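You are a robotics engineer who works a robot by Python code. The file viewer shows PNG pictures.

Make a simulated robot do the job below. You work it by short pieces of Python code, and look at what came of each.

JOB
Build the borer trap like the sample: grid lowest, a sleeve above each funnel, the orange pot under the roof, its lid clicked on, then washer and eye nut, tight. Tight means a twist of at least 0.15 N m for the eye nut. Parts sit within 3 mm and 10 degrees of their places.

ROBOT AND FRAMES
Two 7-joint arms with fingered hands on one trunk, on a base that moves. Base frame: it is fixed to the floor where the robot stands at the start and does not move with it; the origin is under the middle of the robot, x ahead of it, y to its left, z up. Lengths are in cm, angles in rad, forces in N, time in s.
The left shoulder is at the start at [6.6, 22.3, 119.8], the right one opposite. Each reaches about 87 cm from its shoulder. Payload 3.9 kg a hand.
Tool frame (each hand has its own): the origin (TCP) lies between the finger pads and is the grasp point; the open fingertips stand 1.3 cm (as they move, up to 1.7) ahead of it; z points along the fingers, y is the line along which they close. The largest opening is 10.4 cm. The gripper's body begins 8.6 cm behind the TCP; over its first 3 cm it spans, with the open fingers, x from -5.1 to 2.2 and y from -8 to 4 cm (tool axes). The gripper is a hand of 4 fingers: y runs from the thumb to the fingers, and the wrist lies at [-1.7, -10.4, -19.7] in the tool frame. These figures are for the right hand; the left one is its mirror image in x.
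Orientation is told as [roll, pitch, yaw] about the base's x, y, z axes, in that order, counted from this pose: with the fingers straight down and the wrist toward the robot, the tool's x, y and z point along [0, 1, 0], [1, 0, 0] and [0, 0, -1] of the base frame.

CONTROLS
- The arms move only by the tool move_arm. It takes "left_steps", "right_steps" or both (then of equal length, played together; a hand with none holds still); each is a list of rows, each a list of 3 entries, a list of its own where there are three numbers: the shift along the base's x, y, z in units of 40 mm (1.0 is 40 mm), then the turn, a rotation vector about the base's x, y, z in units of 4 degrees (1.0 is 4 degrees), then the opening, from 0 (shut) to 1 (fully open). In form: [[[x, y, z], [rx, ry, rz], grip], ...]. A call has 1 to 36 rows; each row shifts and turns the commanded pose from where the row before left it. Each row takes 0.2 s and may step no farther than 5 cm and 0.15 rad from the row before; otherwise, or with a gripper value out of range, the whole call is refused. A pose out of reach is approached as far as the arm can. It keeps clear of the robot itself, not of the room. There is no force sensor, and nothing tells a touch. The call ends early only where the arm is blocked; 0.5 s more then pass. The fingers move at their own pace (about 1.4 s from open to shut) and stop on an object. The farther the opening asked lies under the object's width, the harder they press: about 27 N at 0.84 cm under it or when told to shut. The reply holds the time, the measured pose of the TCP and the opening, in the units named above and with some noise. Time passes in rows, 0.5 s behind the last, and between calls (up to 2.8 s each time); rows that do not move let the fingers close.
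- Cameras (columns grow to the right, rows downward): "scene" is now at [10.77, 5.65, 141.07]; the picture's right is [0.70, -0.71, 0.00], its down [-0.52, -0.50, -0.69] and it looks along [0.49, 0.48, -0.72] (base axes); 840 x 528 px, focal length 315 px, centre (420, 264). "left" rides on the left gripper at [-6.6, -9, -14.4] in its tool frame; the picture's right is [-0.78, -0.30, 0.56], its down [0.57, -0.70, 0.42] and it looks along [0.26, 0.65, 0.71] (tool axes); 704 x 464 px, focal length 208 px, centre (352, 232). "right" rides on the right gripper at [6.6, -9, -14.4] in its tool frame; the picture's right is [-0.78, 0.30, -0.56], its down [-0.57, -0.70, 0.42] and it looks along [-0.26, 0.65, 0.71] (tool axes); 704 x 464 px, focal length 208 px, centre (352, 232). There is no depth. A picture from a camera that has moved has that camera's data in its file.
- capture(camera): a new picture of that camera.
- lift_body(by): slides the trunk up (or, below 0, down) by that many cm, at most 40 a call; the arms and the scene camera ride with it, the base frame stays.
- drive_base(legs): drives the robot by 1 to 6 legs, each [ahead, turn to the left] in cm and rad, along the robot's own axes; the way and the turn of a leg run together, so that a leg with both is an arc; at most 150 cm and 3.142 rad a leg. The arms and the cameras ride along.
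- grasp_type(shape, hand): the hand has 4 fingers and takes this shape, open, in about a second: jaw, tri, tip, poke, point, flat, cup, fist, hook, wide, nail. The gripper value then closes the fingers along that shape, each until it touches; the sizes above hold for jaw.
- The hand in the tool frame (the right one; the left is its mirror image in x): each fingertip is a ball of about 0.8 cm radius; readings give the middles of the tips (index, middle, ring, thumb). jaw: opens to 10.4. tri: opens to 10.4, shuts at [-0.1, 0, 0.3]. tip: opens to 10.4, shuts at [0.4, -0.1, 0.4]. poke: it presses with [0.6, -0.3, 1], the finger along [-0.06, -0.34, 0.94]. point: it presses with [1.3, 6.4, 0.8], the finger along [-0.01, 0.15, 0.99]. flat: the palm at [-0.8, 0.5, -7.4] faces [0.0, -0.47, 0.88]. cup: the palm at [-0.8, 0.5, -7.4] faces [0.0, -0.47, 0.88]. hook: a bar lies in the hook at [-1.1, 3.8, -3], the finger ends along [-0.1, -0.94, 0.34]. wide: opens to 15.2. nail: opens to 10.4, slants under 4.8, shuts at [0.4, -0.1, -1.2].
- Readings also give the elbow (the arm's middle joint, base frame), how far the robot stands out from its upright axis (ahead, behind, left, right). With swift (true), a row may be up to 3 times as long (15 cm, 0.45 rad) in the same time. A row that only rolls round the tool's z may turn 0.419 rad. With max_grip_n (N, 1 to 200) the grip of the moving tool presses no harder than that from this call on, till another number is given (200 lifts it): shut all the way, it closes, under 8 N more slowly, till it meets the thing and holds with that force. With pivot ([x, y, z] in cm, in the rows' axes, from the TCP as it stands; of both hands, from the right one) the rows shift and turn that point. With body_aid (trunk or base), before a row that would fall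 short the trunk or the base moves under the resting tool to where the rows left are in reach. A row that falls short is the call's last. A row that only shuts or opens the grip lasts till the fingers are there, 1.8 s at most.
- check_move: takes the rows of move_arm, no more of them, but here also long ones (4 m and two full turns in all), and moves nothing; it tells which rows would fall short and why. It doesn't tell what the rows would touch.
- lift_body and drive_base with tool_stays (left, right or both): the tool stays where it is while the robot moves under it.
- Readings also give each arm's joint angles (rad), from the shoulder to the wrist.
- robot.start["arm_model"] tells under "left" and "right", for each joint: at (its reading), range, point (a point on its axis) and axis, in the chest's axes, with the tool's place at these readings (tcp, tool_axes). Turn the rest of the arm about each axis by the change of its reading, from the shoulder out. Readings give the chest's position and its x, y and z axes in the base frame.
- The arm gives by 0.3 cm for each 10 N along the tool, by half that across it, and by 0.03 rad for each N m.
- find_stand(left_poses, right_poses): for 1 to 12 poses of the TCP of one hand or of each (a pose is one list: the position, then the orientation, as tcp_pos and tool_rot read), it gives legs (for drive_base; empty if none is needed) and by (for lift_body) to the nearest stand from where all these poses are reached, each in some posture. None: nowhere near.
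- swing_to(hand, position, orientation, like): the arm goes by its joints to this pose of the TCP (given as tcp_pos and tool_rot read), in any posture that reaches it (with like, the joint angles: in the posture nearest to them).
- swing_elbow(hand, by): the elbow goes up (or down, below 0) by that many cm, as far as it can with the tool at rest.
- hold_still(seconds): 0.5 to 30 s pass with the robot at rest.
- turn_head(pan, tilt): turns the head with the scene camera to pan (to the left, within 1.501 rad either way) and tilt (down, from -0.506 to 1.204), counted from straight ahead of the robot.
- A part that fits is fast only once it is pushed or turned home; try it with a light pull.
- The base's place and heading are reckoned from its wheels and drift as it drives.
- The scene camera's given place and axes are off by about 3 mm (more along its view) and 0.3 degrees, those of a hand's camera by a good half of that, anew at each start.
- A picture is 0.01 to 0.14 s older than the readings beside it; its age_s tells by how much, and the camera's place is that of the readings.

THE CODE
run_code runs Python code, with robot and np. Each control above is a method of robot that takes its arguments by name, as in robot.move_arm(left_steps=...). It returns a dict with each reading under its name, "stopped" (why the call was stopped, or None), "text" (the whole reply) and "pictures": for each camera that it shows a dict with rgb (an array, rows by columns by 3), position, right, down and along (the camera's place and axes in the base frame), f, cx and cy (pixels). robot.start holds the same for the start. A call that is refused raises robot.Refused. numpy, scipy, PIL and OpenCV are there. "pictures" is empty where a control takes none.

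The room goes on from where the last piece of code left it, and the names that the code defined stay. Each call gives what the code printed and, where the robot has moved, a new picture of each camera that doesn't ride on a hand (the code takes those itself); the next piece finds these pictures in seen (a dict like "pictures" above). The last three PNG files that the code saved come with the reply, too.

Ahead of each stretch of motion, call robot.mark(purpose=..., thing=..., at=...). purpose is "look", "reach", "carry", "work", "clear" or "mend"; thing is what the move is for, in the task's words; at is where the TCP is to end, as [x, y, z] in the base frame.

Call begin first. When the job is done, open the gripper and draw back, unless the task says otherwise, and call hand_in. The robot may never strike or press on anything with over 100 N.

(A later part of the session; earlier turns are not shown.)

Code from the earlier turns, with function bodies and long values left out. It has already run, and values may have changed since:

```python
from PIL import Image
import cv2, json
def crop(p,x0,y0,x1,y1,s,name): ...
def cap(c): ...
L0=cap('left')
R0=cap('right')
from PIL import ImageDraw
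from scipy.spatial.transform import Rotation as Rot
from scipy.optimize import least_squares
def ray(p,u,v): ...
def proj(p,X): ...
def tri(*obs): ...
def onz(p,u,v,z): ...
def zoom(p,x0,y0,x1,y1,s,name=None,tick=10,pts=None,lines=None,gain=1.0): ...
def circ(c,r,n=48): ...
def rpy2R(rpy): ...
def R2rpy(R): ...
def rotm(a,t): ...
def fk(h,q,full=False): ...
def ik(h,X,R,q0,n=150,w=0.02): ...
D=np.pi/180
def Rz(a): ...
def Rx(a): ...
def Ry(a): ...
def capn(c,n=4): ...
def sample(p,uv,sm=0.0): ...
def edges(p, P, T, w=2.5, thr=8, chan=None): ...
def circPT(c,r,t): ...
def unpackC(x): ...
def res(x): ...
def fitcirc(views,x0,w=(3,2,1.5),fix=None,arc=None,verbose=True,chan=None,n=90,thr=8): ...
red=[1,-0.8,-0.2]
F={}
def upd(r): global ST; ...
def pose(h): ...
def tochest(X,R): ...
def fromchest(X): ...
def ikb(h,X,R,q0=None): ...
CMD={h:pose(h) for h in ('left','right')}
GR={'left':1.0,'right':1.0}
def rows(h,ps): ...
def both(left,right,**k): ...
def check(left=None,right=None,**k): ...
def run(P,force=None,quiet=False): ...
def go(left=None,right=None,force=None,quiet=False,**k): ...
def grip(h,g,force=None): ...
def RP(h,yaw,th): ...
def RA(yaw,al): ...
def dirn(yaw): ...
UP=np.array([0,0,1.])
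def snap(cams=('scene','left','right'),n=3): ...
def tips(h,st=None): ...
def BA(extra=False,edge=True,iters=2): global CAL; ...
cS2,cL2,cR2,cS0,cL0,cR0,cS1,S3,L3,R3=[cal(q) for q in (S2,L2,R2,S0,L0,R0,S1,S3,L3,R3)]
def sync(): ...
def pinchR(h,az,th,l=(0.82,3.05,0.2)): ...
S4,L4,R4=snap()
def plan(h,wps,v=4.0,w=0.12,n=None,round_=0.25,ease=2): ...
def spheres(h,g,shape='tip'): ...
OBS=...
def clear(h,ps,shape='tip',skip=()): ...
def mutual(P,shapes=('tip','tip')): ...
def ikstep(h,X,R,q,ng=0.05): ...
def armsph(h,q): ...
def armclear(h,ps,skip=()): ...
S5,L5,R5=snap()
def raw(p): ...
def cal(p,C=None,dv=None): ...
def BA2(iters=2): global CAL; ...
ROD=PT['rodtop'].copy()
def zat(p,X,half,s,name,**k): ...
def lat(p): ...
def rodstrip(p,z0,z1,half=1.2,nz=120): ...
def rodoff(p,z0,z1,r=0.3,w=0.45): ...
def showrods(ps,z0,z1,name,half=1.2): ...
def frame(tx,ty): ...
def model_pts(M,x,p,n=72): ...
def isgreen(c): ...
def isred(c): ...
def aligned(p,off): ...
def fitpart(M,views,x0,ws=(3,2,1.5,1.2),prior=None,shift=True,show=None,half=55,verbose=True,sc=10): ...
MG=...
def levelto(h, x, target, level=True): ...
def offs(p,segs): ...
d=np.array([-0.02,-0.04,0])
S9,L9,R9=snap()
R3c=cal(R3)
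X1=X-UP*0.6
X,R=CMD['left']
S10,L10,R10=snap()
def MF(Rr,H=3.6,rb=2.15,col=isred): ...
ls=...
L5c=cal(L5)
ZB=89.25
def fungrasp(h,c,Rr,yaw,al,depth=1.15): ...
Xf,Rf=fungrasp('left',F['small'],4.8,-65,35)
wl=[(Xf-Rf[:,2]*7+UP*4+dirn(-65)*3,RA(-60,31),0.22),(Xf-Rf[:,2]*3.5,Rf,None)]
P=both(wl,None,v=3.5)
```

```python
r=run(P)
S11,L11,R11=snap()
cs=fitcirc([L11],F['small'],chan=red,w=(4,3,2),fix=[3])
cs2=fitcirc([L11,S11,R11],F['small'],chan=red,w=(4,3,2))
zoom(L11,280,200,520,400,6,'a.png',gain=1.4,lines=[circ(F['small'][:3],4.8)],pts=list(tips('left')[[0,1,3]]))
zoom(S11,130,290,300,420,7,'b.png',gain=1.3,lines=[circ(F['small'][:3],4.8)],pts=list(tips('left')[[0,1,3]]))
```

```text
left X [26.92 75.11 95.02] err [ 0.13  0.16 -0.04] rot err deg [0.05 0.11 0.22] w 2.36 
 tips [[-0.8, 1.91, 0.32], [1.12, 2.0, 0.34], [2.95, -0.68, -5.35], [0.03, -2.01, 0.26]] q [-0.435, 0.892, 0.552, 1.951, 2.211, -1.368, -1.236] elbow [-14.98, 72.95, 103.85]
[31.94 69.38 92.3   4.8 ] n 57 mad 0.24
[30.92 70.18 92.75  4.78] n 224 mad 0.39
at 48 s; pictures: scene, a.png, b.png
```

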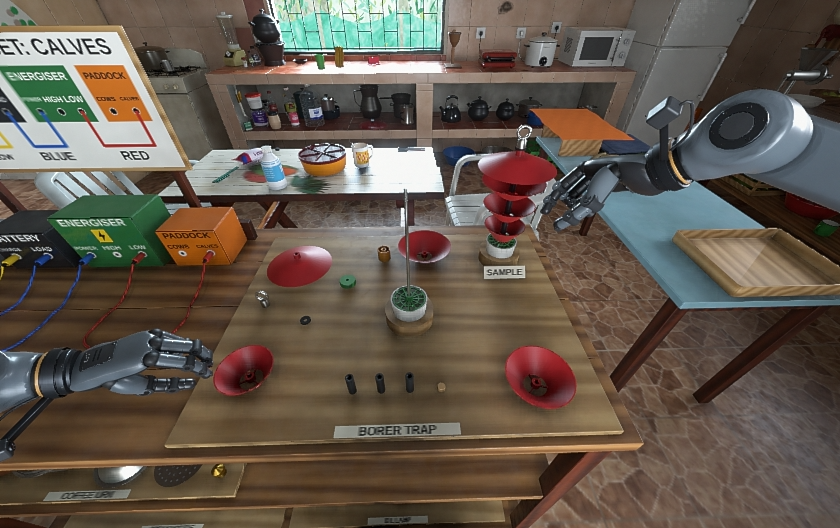

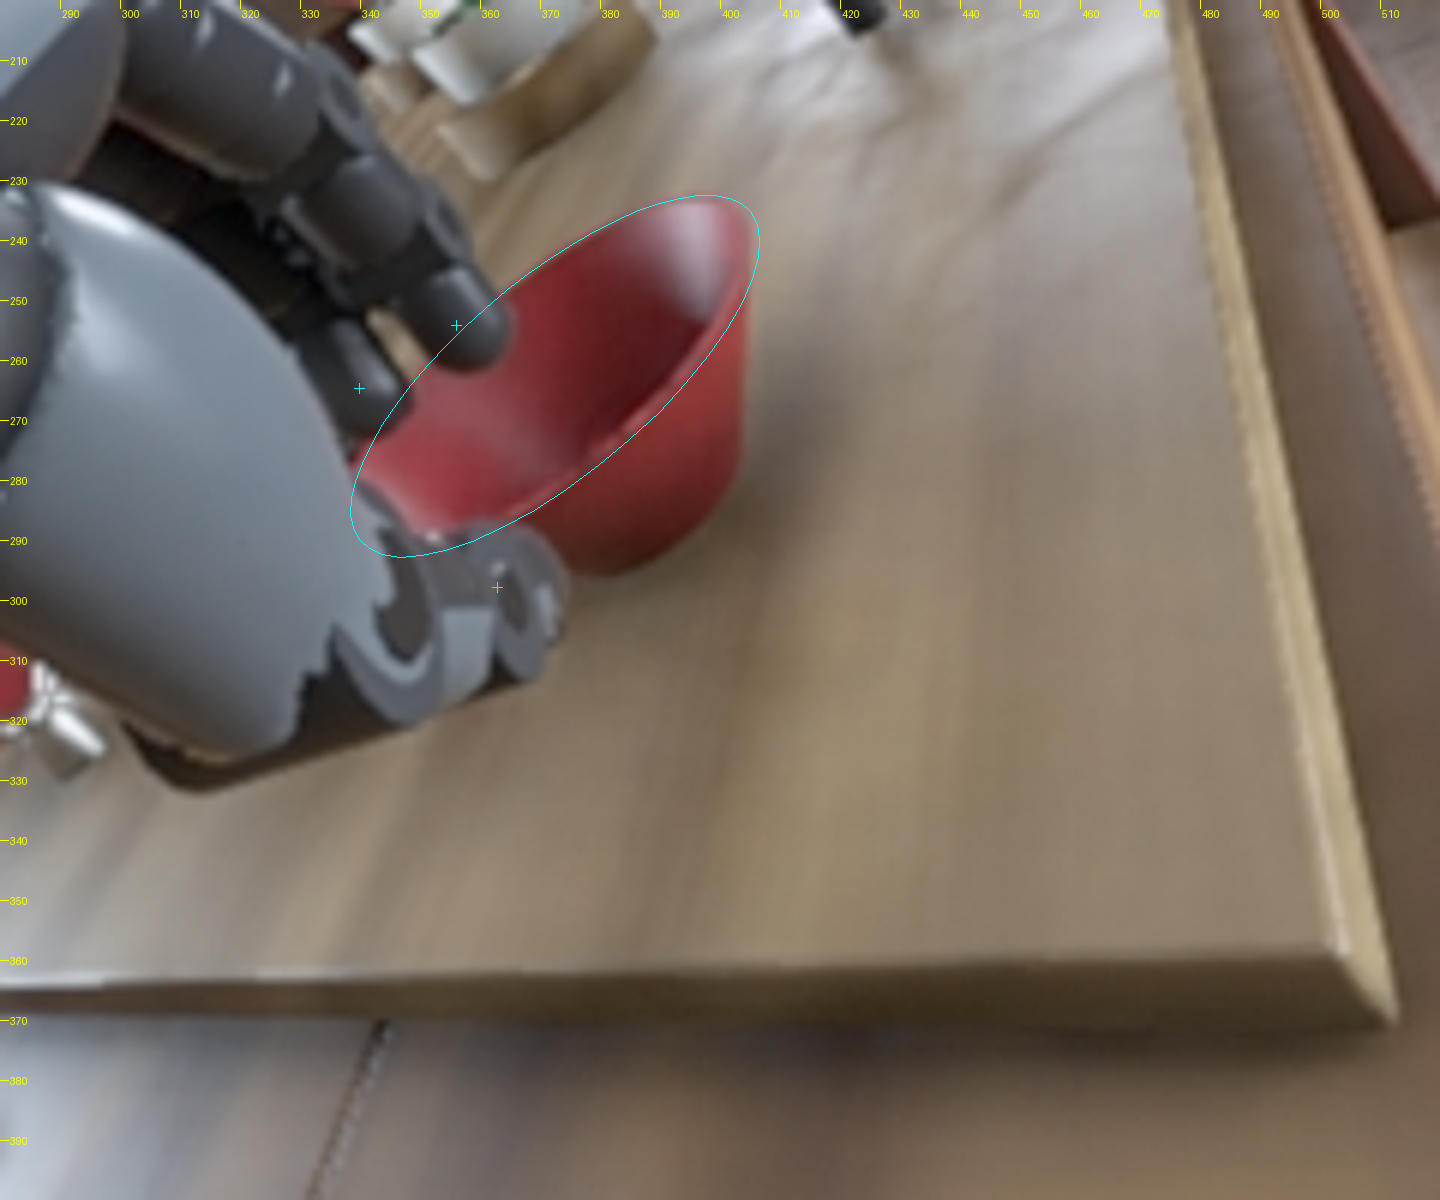

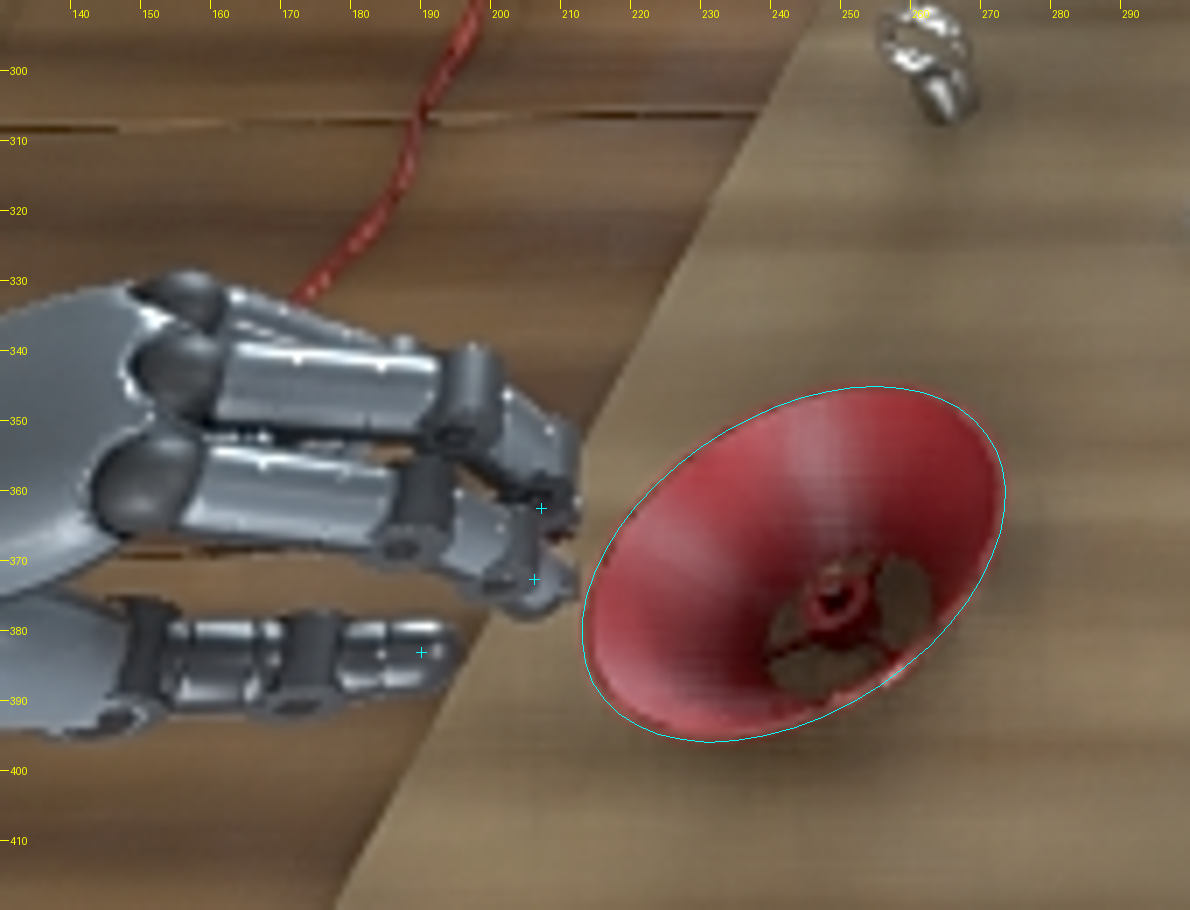

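```python
sync()
go(left=[(Xf,Rf,None)],v=1.4,quiet=True)
grip('left',0.0,force=12)
S12,L12,R12=snap()
MS=MF(4.8,3.6,2.18)
xs=fitpart(MS,[L12,S12,R12],[*F['small'][:2],ZB,0,0],ws=(5,4,3,2,1.5),show='a.png',half=(60,45,50))
```

```text
left X [27.93 73.17 92.28] err [-0.16 -0.25  0.09] rot err deg [0.05 0.1  0.11] w 0.0 
 tips [[-0.7, 0.65, 0.42], [1.17, 0.41, 0.4], [2.97, -0.73, -5.55], [-0.05, -0.84, 0.15]] q [-0.419, 0.855, 0.468, 1.963, 2.155, -1.319, -1.265] elbow [-14.32, 72.71, 102.64]
base [30.8  70.24 89.37] rel rod [-21.39  23.21 -30.  ] tilt deg [-1.8   4.59] dz [-0.15 -0.14  0.3 ] sd [0.02 0.05 0.07] [0.28 0.34]
  pts [(27, np.float64(0.32), np.float64(0.52)), (51, np.float64(0.26), np.float64(0.35)), (93, np.float64(-0.11), np.float64(0.28))]
at 51 s; pictures: scene, a.png
```

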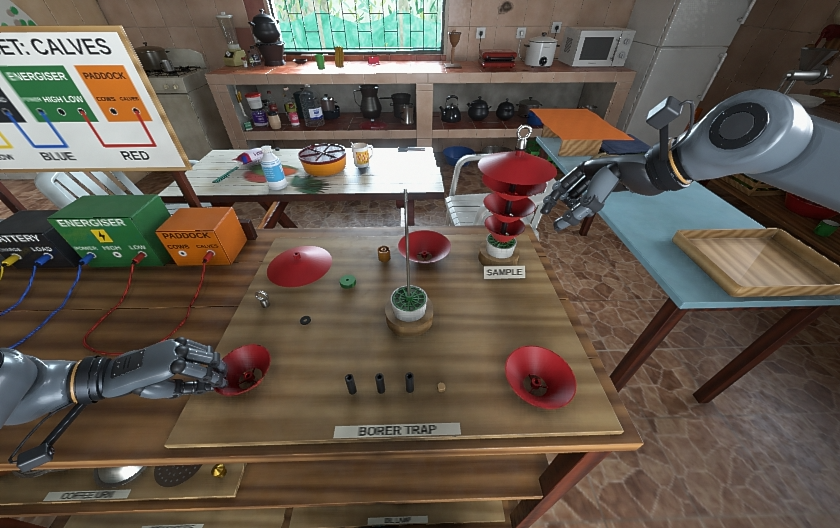

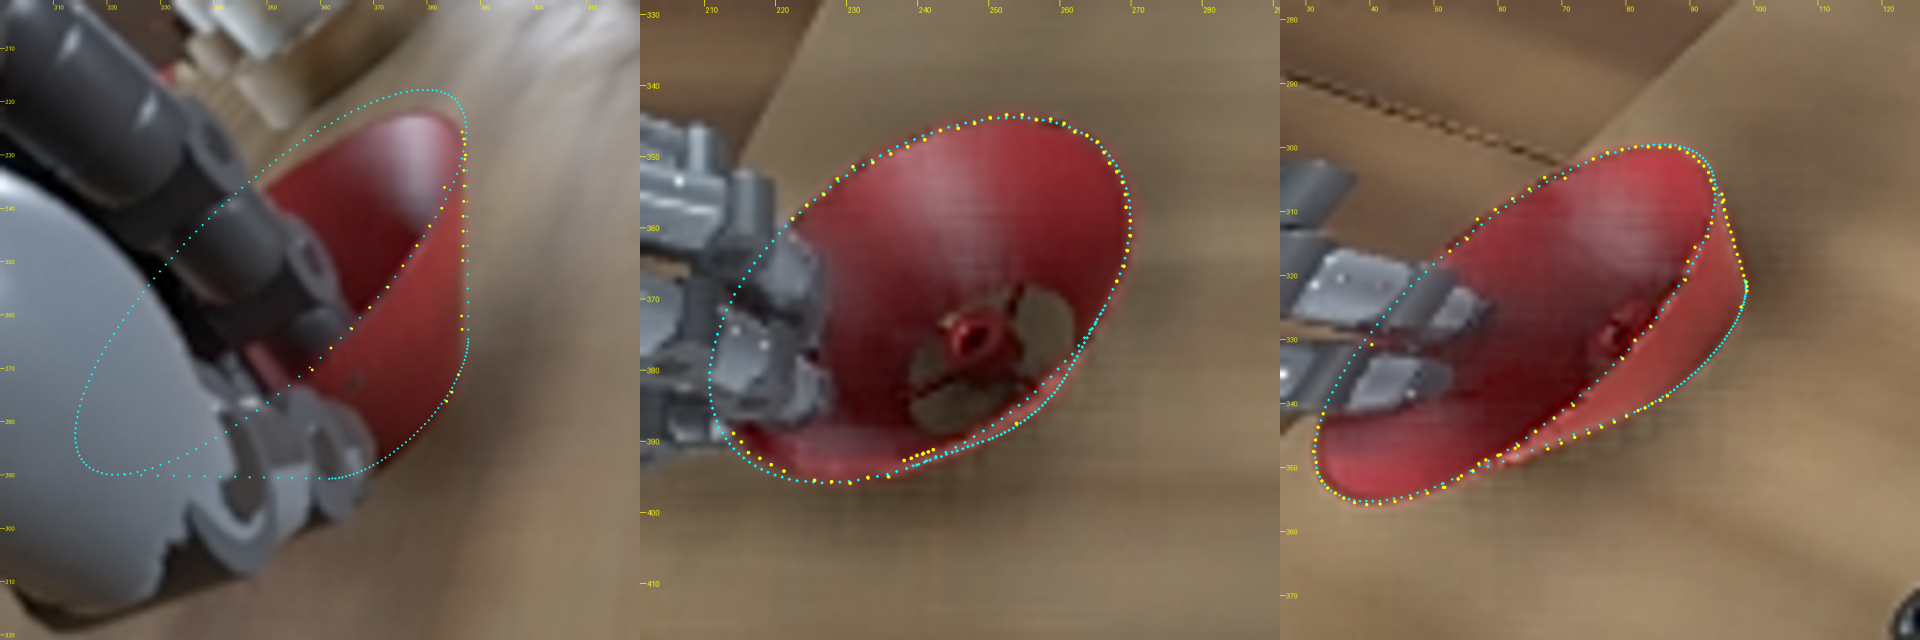

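```python
sync();X,R=CMD['left']
Xt,Rt=levelto('left',xs,ROD+UP*1.4)
wl=[(X+UP*6,R,None),(Xt-dirn(-50)*12+UP*1,Rt,None),(Xt-dirn(-50)*2+UP*0.8,Rt,None),(Xt,Rt,None)]
P=both(wl,None,v=3.6,ease=3);clear('left',P['left'],'tri',skip=('small',));armclear('left',P['left']);mutual(P,('tri','tip'))
robot.mark(purpose="carry",thing="small funnel",at=list(Xt))
del OBS['small']
r=run(P)
S13,L13,R13=snap()
offs(L13,((103,107),(107,111),(111,115),(115,116.5),(117.5,119)));offs(R13,((107,111),(111,115),(115,116.5)));offs(S13,((99,105),(107,110),(112,116)))
showrods([L13,R13,S13],100,125,'b.png',half=2.5)
xs=fitpart(MS,[L13,R13,S13],[*ROD[:2],120.8,0,0],ws=(6,4,3,2,1.5),show='a.png',half=(65,75,40))
```

```text
left clearance {'board': (2.4, 0.0, 7.0), 'rod': (4.4, 17.0, 19.0)}
left arm clearance {'board': (7.3, 0.0, 0.0)} q [ 1.05  1.3  -0.5   2.09  1.9  -0.81 -0.11] margin 0.22 elbow [  9.94  80.85 121.87]
hand to hand 25.1
left X [ 49.47  49.61 123.98] err [ 0.05 -0.11 -0.02] rot err deg [-0.11 -0.01 -0.36] w 0.0 
 tips [[-0.72, 0.46, 0.34], [1.01, 0.31, 0.4], [2.97, -0.49, -6.31], [-0.05, -0.84, 0.15]] q [1.033, 1.281, -0.48, 2.089, 1.885, -0.829, -0.113] elbow [10.36, 80.84, 121.33]
left [-0.01  0.   -0.03  0.01  0.07]
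right [0.08 0.09 0.1 ]
scene [0.03 0.09 0.02]
base [ 51.95  47.52 119.96] rel rod [-0.24  0.49  0.58] tilt deg [ 9.24 -9.08] dz [-0.04  0.1  -0.06] sd [0.02 0.02 0.07] [0.16 0.15]
  pts [(65, np.float64(0.14), np.float64(0.27)), (69, np.float64(-0.36), np.float64(0.37)), (75, np.float64(0.13), np.float64(0.28))]
at 55 s; pictures: scene, b.png, a.png
```

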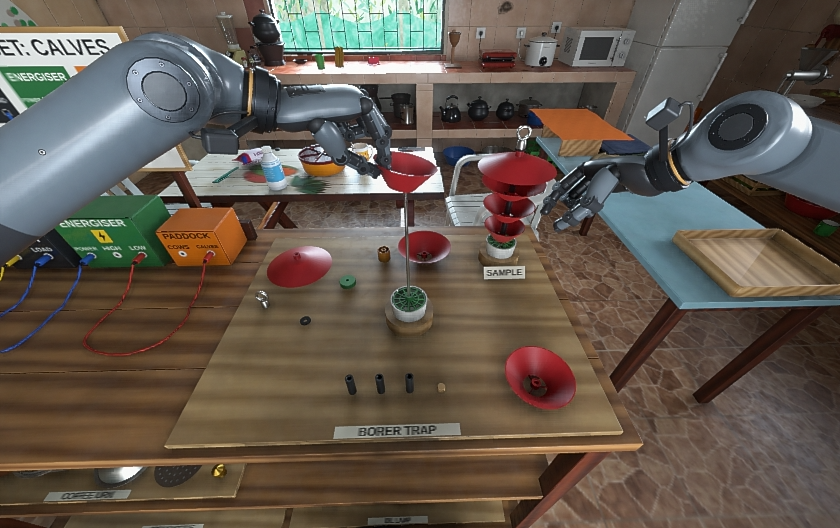

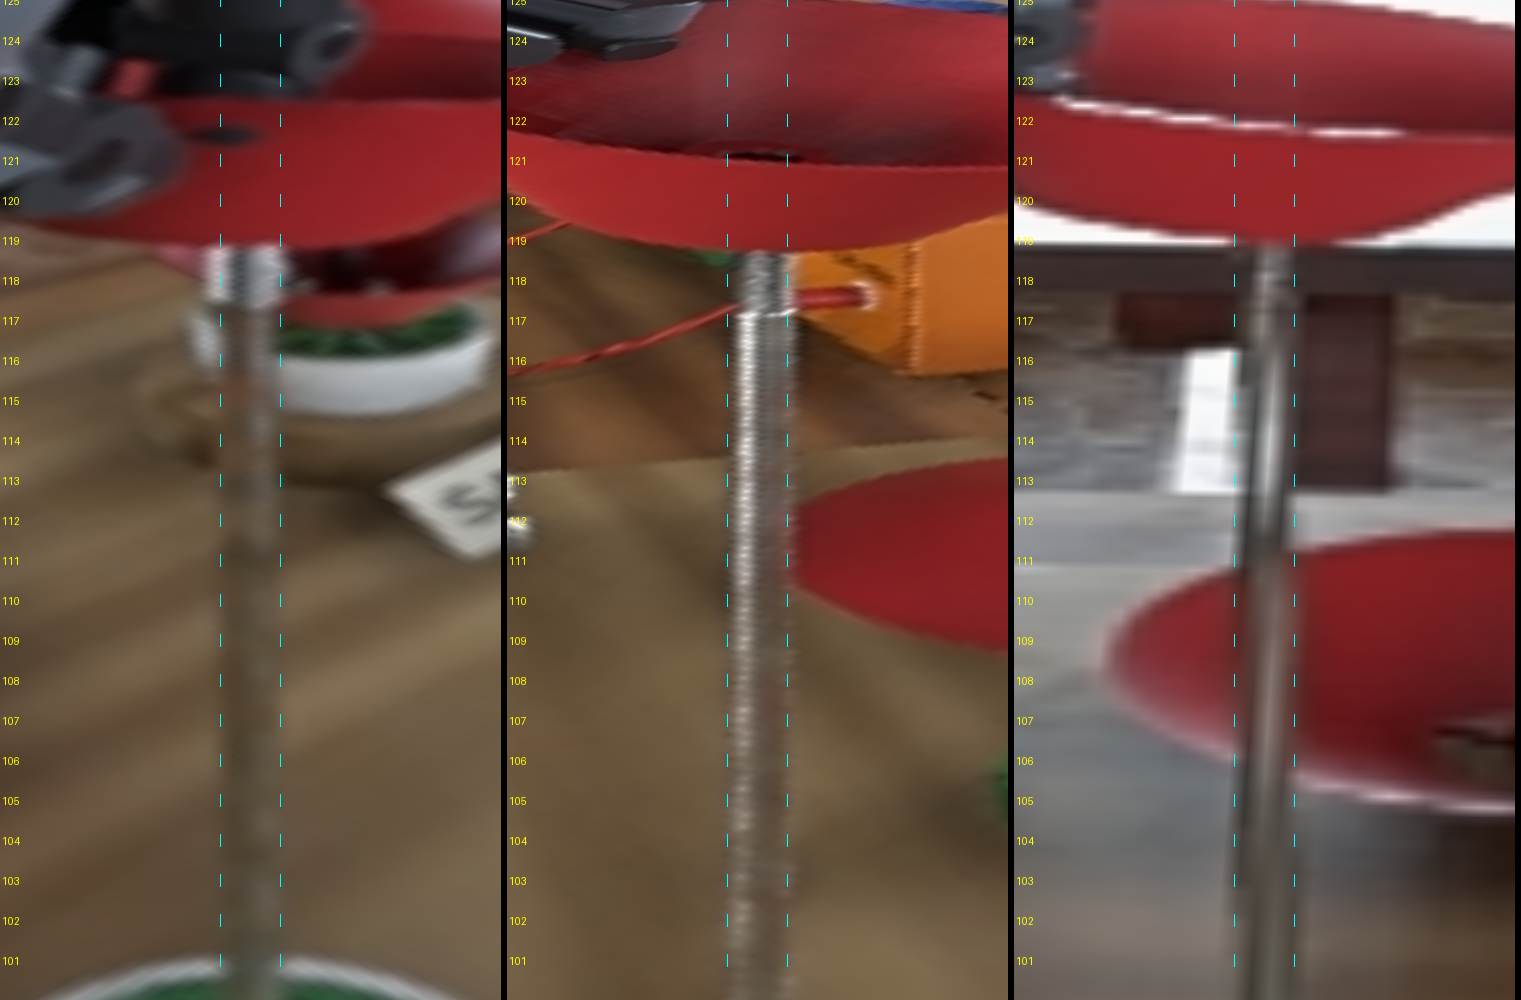

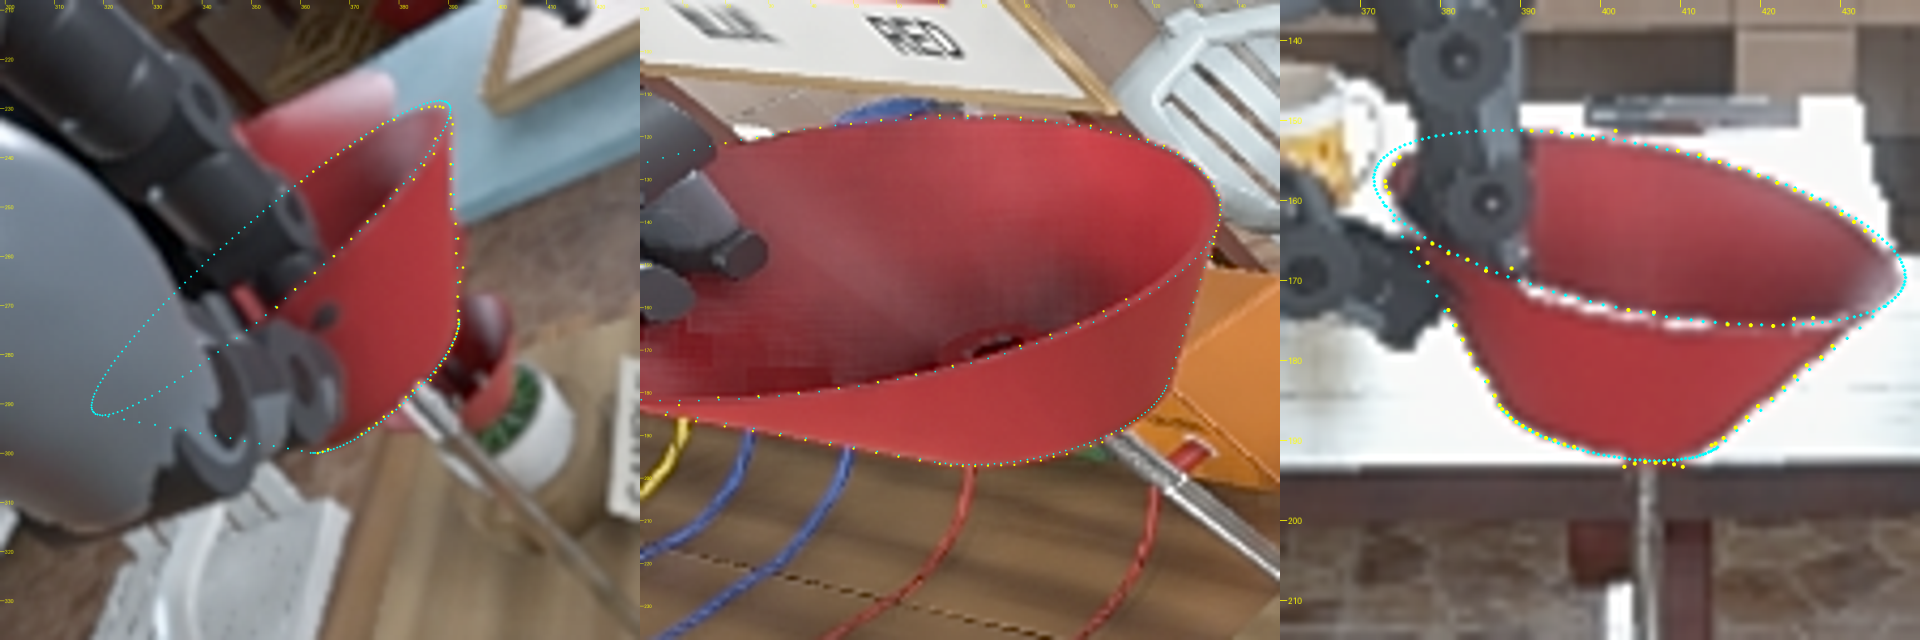

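```python
MS=MF(4.75,3.6,2.16)
V=[aligned(L13,0.0),aligned(R13,0.09),aligned(S13,0.03)]
xs=fitpart(MS,V,xs)
sync()
Xt,Rt=levelto('left',xs,ROD+UP*0.6)
X,R=CMD['left']
r=go(left=[((X+Xt)/2+UP*0.25,Rot.from_matrix([R,Rt]).mean().as_matrix(),None),(Xt,Rt,None)],v=0.6,w=0.06,ease=1)
S13,L13,R13=snap()
def rodal(p,segs):
    o=np.array([rodoff(p,a,b) for a,b in segs]);print(p['cam'],'rod off',o.round(3));return aligned(p,np.median(o))
V=[rodal(L13,((103,107),(107,111),(111,115))),rodal(R13,((107,111),(111,115),(115,116.5))),rodal(S13,((99,105),(107,110),(112,116)))]
xs=fitpart(MS,V,[*ROD[:2],120.0,0,0],ws=(5,4,3,2,1.5),show='a.png',half=(65,75,40))
```

```text
base [ 51.94  47.57 119.96] rel rod [-0.25  0.54  0.58] tilt deg [ 9.08 -9.31] dz [-0.05  0.12 -0.07] sd [0.02 0.02 0.07] [0.16 0.14]
  pts [(65, np.float64(0.0), np.float64(0.3)), (61, np.float64(-0.2), np.float64(0.36)), (79, np.float64(0.12), np.float64(0.21))]
left X [ 49.14  49.9  123.25] err [-0.01  0.24  0.06] rot err deg [-0.04 -0.04  0.22] w 0.0 
 tips [[-0.72, 0.46, 0.34], [1.01, 0.31, 0.4], [2.97, -0.49, -6.31], [-0.05, -0.84, 0.15]] q [0.778, 1.307, -0.34, 2.185, 1.92, -0.572, -0.236] elbow [6.7, 81.59, 118.53]
left rod off [ 0.   -0.04 -0.03]
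right rod off [0.09 0.11 0.11]
scene rod off [0.04 0.23 0.03]
base [ 52.08  47.11 120.13] rel rod [-0.12  0.08  0.75] tilt deg [-0.09 -0.1 ] dz [-0.02  0.14 -0.12] sd [0.02 0.02 0.07] [0.15 0.11]
  pts [(69, np.float64(-0.14), np.float64(0.23)), (82, np.float64(-0.37), np.float64(0.42)), (79, np.float64(0.14), np.float64(0.28))]
at 56 s; pictures: scene, a.png
```

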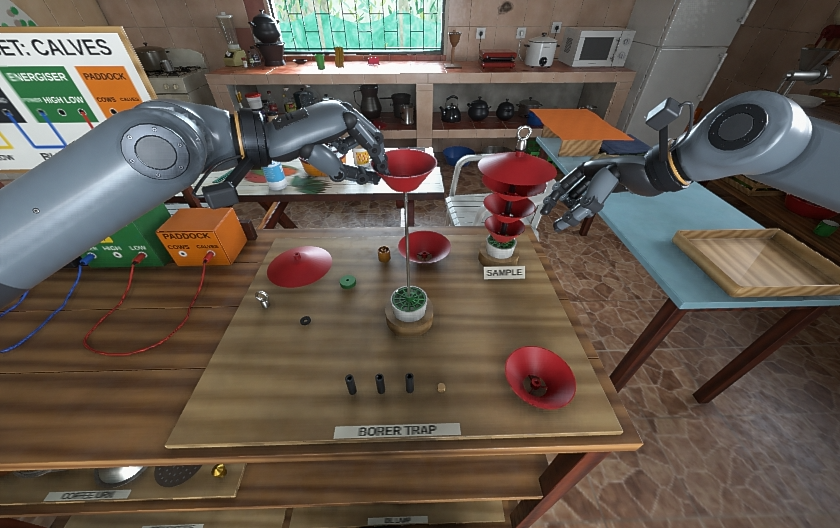

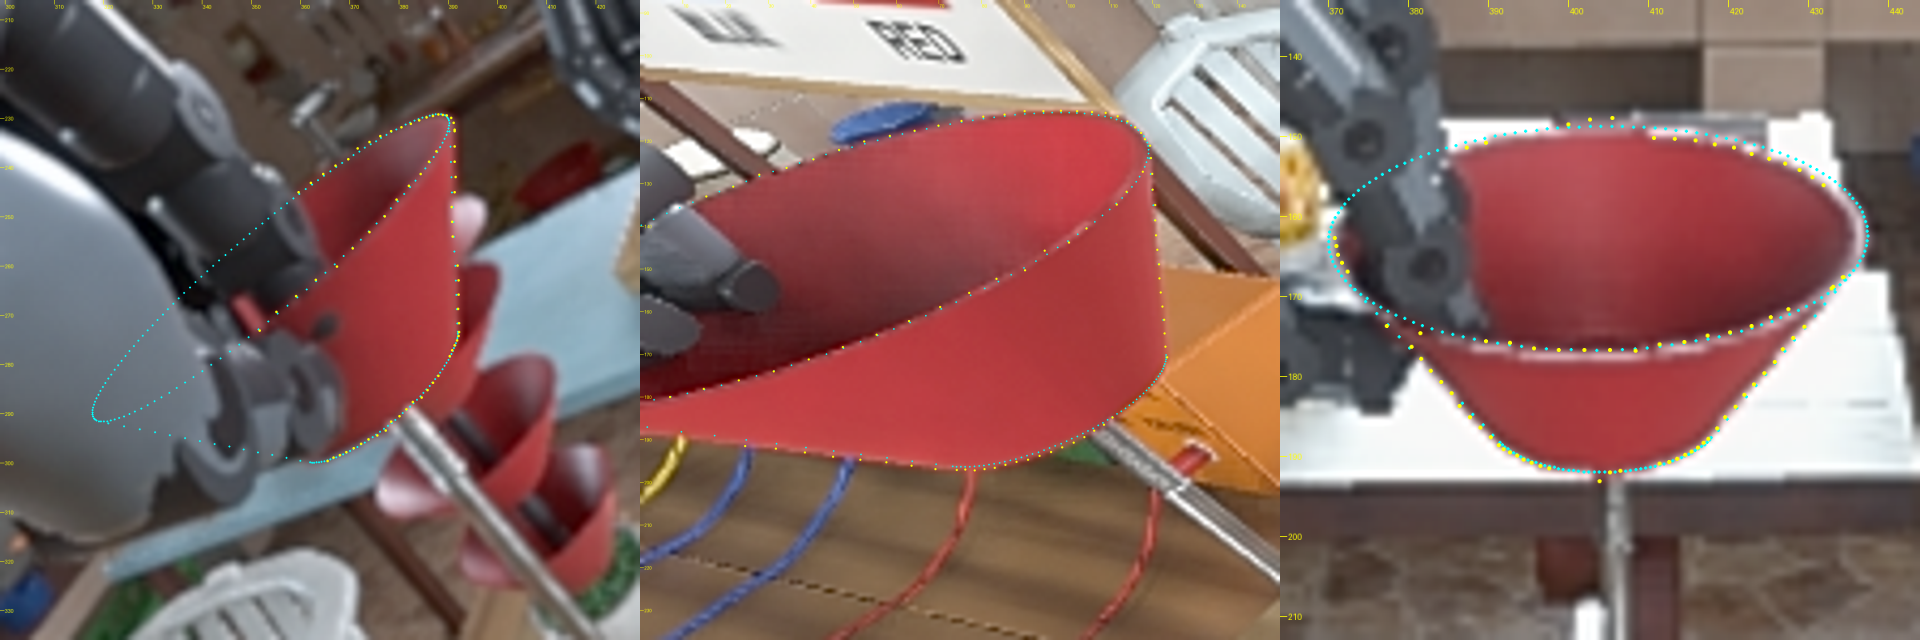

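```python
def fitpart(Mf,views,x0,sh0=(),shs=0.05,ws=(3,2,1.5,1.2),prior=None,show=None,half=55,verbose=True,sc=10,sp=0.12):
    # Mf: model or function of the shape values; per view: shift up, shift along the line of sight, edge bias
    nv=len(views);ns=len(sh0);x=np.r_[x0,np.zeros(3*nv),sh0].astype(float);o_=5+3*nv
    getM=(lambda y:Mf(*y[o_:])) if callable(Mf) else (lambda y:Mf)
    def pv(i,x):
        q=dict(views[i]);q['position']=q['position']+UP*x[5+3*i]+np.cross(UP,lat(q))*x[6+3*i];return q
    for w in ws:
        obs=[];M=getM(x)
        for i in range(nv):
            p=pv(i,x);P,T,O=model_pts(M,x,p);Fm=frame(x[3],x[4]);Pw=x[:3]+P@Fm.T;dP=np.zeros((ns,)+P.shape)
            for j in range(ns):
                for e in (1e-5,-1e-5):
                    y=x.copy();y[o_+j]+=e;P2=model_pts(getM(y),x,p)[0]
                    if P2.shape==P.shape: dP[j]=(P2-P)/e;break
            m,nn,ok=edges(p,Pw,T@Fm.T,w,thr=M.get('thr',5))
            o=proj(p,Pw+0.01*O@Fm.T)-proj(p,Pw);sg=np.sign((o*nn).sum(1))[:,None]
            if 'col' in M:
                ok&=M['col'](sample(p,m-sg*nn*1.4))
                if M.get('excl',True): ok&=~M['col'](sample(p,m+sg*nn*1.8))
            if p.get('mask') is not None: ok&=p['mask'](m)
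            obs.append((i,P[ok],m[ok],(nn*sg)[ok],dP[:,ok]))
        s0=x[o_:].copy()
        def rr(y):
            Fm=frame(y[3],y[4])
            return [((proj(pv(i,y),y[:3]+(P+np.tensordot(y[o_:]-s0,dP,1))@Fm.T)-m)*nn).sum(1)+y[7+3*i] for i,P,m,nn,dP in obs]
        def rs(y):
            out=[np.sign(r)*np.sqrt(2*np.log1p((r/0.25)**2/2))*0.5 for r in rr(y)]
            out.append(y[5:o_]/np.tile([sp,sp,0.12],nv));out.append((y[o_:]-np.array(sh0))/shs)
            if prior is not None: out.append((y[:5]-prior[0])/prior[1])
            return np.concatenate(out)
        s=least_squares(rs,x);x=s.x
    sd=np.sqrt(np.diag(np.linalg.pinv(s.jac.T@s.jac)));Fm=frame(x[3],x[4]);M=getM(x)
    if verbose:
        print('base',x[:3],'rel rod',np.round(x[:3]-ROD,3).tolist(),'tilt deg',np.arctan(x[3:5])/D,'shape',x[o_:],'sd',sd[:3],sd[3:5]/D)
        print('  views',x[5:o_],[(len(r),float(np.median(np.abs(r)).round(2)) if len(r) else 0) for r in rr(x)])
    if show:
        ims=[]
        for i,P,m,nn,dP in obs:
            p=pv(i,x);hf=half[i] if hasattr(half,'__len__') else half;u,v=proj(p,x[:3]+UP*M.get('mid',0));x0_=int(max(0,u-hf));y0_=int(max(0,v-hf));sc=max(4,640//(2*hf)+1)
            im=zoom(p,x0_,y0_,x0_+2*hf,y0_+2*hf,sc,gain=1.3);d=ImageDraw.Draw(im)
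            for a in (proj(p,x[:3]+model_pts(M,x,p,144)[0]@Fm.T)-[x0_,y0_])*sc: d.ellipse([a[0]-1,a[1]-1,a[0]+1,a[1]+1],fill=(0,255,255))
            for a in (m-[x0_,y0_])*sc: d.ellipse([a[0]-1.5,a[1]-1.5,a[0]+1.5,a[1]+1.5],fill=(255,255,0))
            a=np.array(im);k=640/max(a.shape[:2]);a=cv2.resize(a,None,fx=k,fy=k,interpolation=cv2.INTER_AREA);b=np.zeros((640,640,3),np.uint8);b[:a.shape[0],:a.shape[1]]=a[:640,:640];ims.append(b)
        Image.fromarray(np.hstack(ims)).save(show)
    return x[:5]
def MF2(Rr,H,rb):
    k=(Rr-rb)/H;n=np.array([1,-k])/np.hypot(1,k)
    return {'circ':[(Rr,H,(0,1),tuple(n),'sil'),(rb,0,(0,-1),tuple(n),'sil')],'line':[(rb+0.15*k,0.15,Rr-0.25*k,H-0.25,20)],'col':isred,'mid':H/2,'excl':True}
xs=fitpart(MF2,V,xs,(4.78,3.6,2.17),show='a.png',half=(65,90,40))
for vs in ([V[0],V[1]],[V[1],V[2]],[V[0],V[2]]): fitpart(MF2,vs,xs,(4.78,3.6,2.17))
showrods([L13,R13,S13],114,125,'b.png',half=3.2)
```

```text
base [ 52.06  47.17 120.11] rel rod [-0.129, 0.138, 0.729] tilt deg [-0.72 -0.51] shape [4.77 3.58 2.16] sd [0.02 0.02 0.08] [0.21 0.21]
  views [-0.09  0.03  0.05  0.1   0.18  0.1  -0.01 -0.14 -0.25] [(43, 0.15), (76, 0.1), (72, 0.15)]
base [ 52.08  47.16 120.06] rel rod [-0.115, 0.128, 0.68] tilt deg [-0.98 -0.42] shape [4.8  3.6  2.16] sd [0.02 0.05 0.09] [0.23 0.25]
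  views [-0.1  -0.06 -0.01  0.1   0.08  0.03] [(42, 0.15), (72, 0.1)]
base [ 52.05  47.17 120.06] rel rod [-0.138, 0.139, 0.684] tilt deg [-0.54 -0.44] shape [4.76 3.58 2.16] sd [0.02 0.02 0.09] [0.27 0.28]
  views [ 0.05  0.19  0.12 -0.05 -0.16 -0.24] [(75, 0.11), (75, 0.13)]
base [ 51.97  47.14 120.21] rel rod [-0.218, 0.105, 0.829] tilt deg [-0.47 -0.46] shape [4.69 3.56 2.16] sd [0.05 0.03 0.09] [0.45 0.37]
  views [-0.01  0.05  0.06  0.01 -0.1  -0.17] [(41, 0.21), (81, 0.13)]
at 56 s; pictures: a.png, b.png
```

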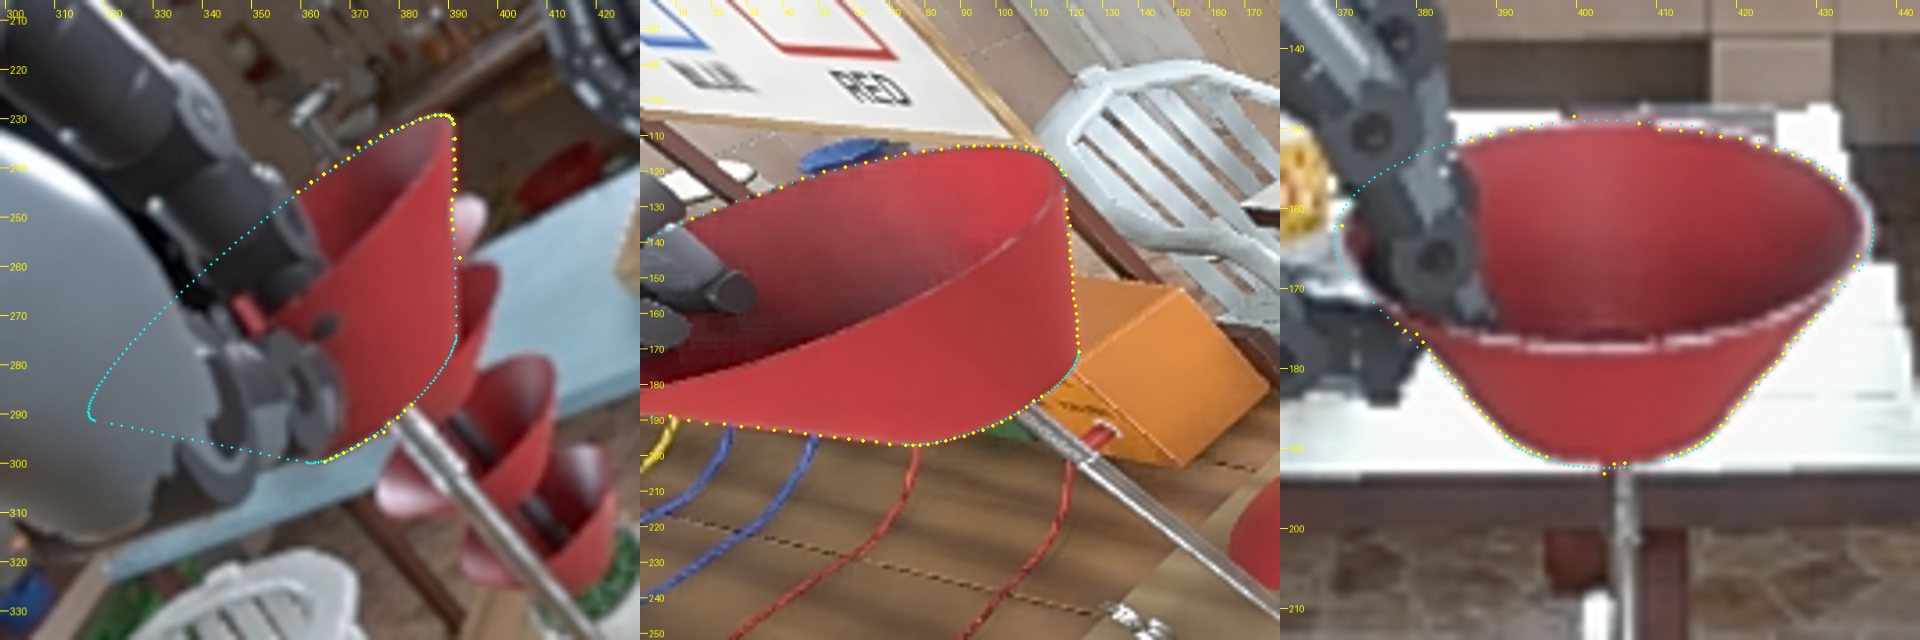

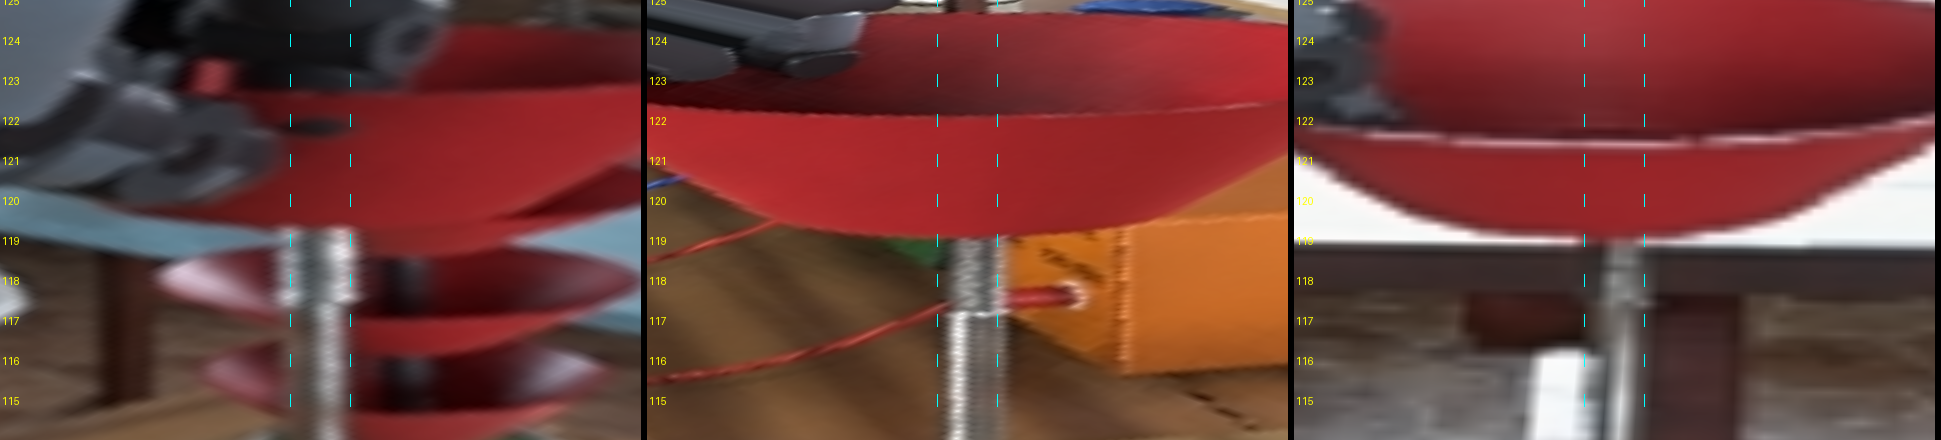

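```python
sync();X,R=CMD['left']
d=np.array([0.13,-0.135,0])
r=run({'left':[(X+d+UP*z,R,0.0) for z in (-0.15,-0.4,-0.7,-1.1,-1.6,-2.2)]})
S13,L13,R13=snap()
V=[rodal(L13,((103,107),(107,111),(111,115))),rodal(R13,((107,111),(111,115),(113,116))),rodal(S13,((99,105),(101,104),(112,116)))]
xs=fitpart(MF2,V,[*ROD[:2],117.9,0,0],(4.78,3.6,2.17),ws=(5,4,3,2,1.5),show='a.png',half=(65,90,40))
```

```text
left X [ 49.33  49.72 121.01] err [ 0.06 -0.05 -0.04] rot err deg [0. 0. 0.] w 0.0 
 tips [[-0.72, 0.46, 0.34], [1.17, 0.38, 0.45], [3.03, -0.35, -6.38], [-0.05, -0.84, 0.15]] q [0.735, 1.295, -0.36, 2.199, 1.894, -0.543, -0.264] elbow [6.69, 81.51, 117.59]
left rod off [-0.06 -0.11 -0.38]
right rod off [0.08 0.1  0.1 ]
scene rod off [0.04 0.03 0.03]
base [ 52.14  46.98 117.73] rel rod [-0.053, -0.054, -1.644] tilt deg [-0.6  -0.78] shape [4.77 3.58 2.2 ] sd [0.01 0.02 0.08] [0.15 0.2 ]
  views [-0.07  0.05  0.05  0.1   0.12  0.04 -0.03 -0.11 -0.14] [(45, 0.28), (89, 0.13), (73, 0.19)]
at 58 s; pictures: scene, a.png
```

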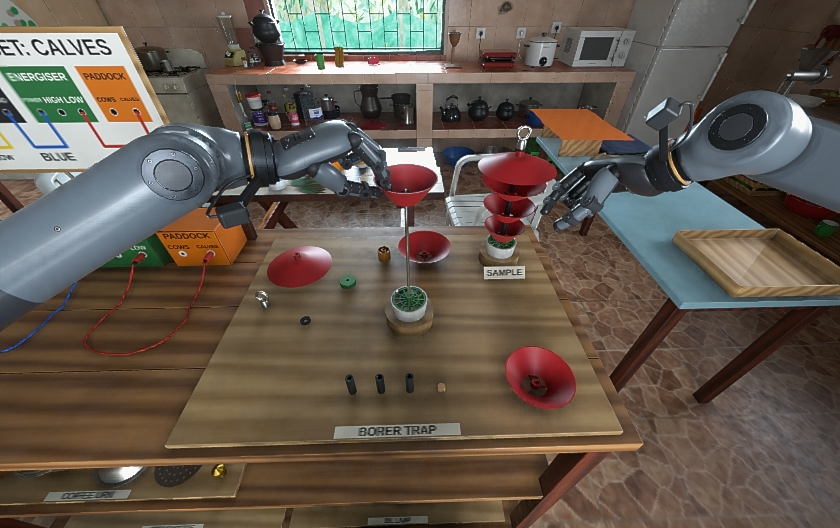

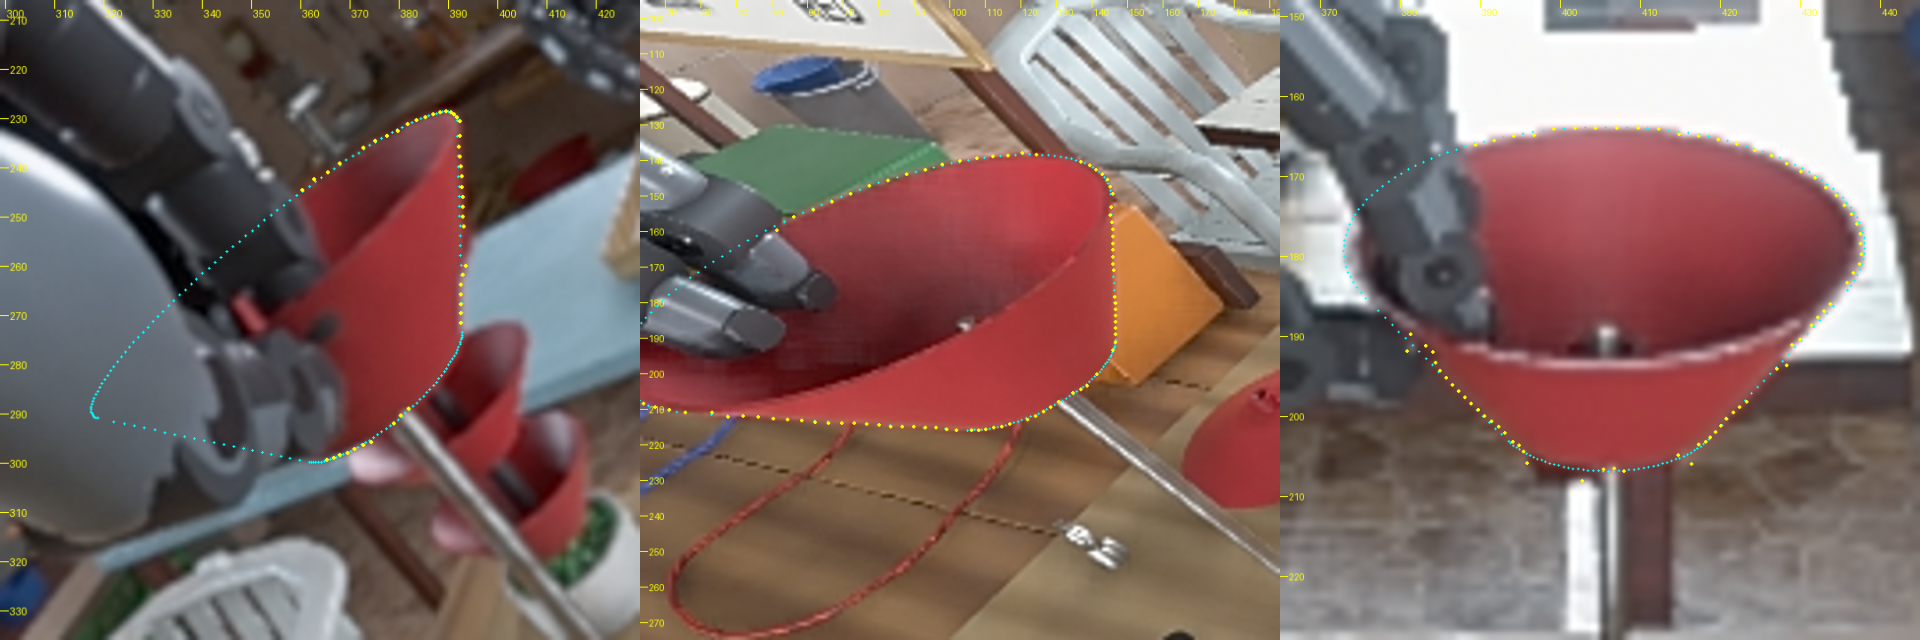

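```python
sync();X,R=CMD['left']
d=np.array([0.03,0.04,0])
Xend=X+d-UP*(117.73-96.1)
robot.mark(purpose="carry",thing="small funnel",at=list(Xend))
r=go(left=[(X+d-UP*0.5,R,None),(X+d-UP*10,R,None)],v=2.0,ease=3,round_=0.02)
S13,L13,R13=snap(n=2)
xs=fitpart(MF2,[L13,R13,S13],[*ROD[:2],107.7,0,0],(4.78,3.6,2.17),ws=(5,4,3,2,1.5),show='a.png',half=(65,70,40))
```

```text
left X [ 49.35  49.88 110.99] err [-0.01  0.12 -0.02] rot err deg [-0.1   0.03  0.04] w 0.0 
 tips [[-0.72, 0.46, 0.34], [1.17, 0.38, 0.45], [3.03, -0.35, -6.38], [-0.05, -0.84, 0.15]] q [0.559, 1.25, -0.436, 2.217, 1.878, -0.433, -0.466] elbow [4.78, 81.6, 113.5]
base [ 52.19  47.13 107.72] rel rod [0.001, 0.1, -11.657] tilt deg [-0.55 -0.32] shape [4.75 3.59 2.12] sd [0.03 0.03 0.09] [0.32 0.38]
  views [-0.1   0.01  0.01  0.08  0.17  0.1   0.02 -0.1  -0.23] [(48, 0.2), (55, 0.19), (53, 0.16)]
at 60 s; pictures: scene, a.png
```

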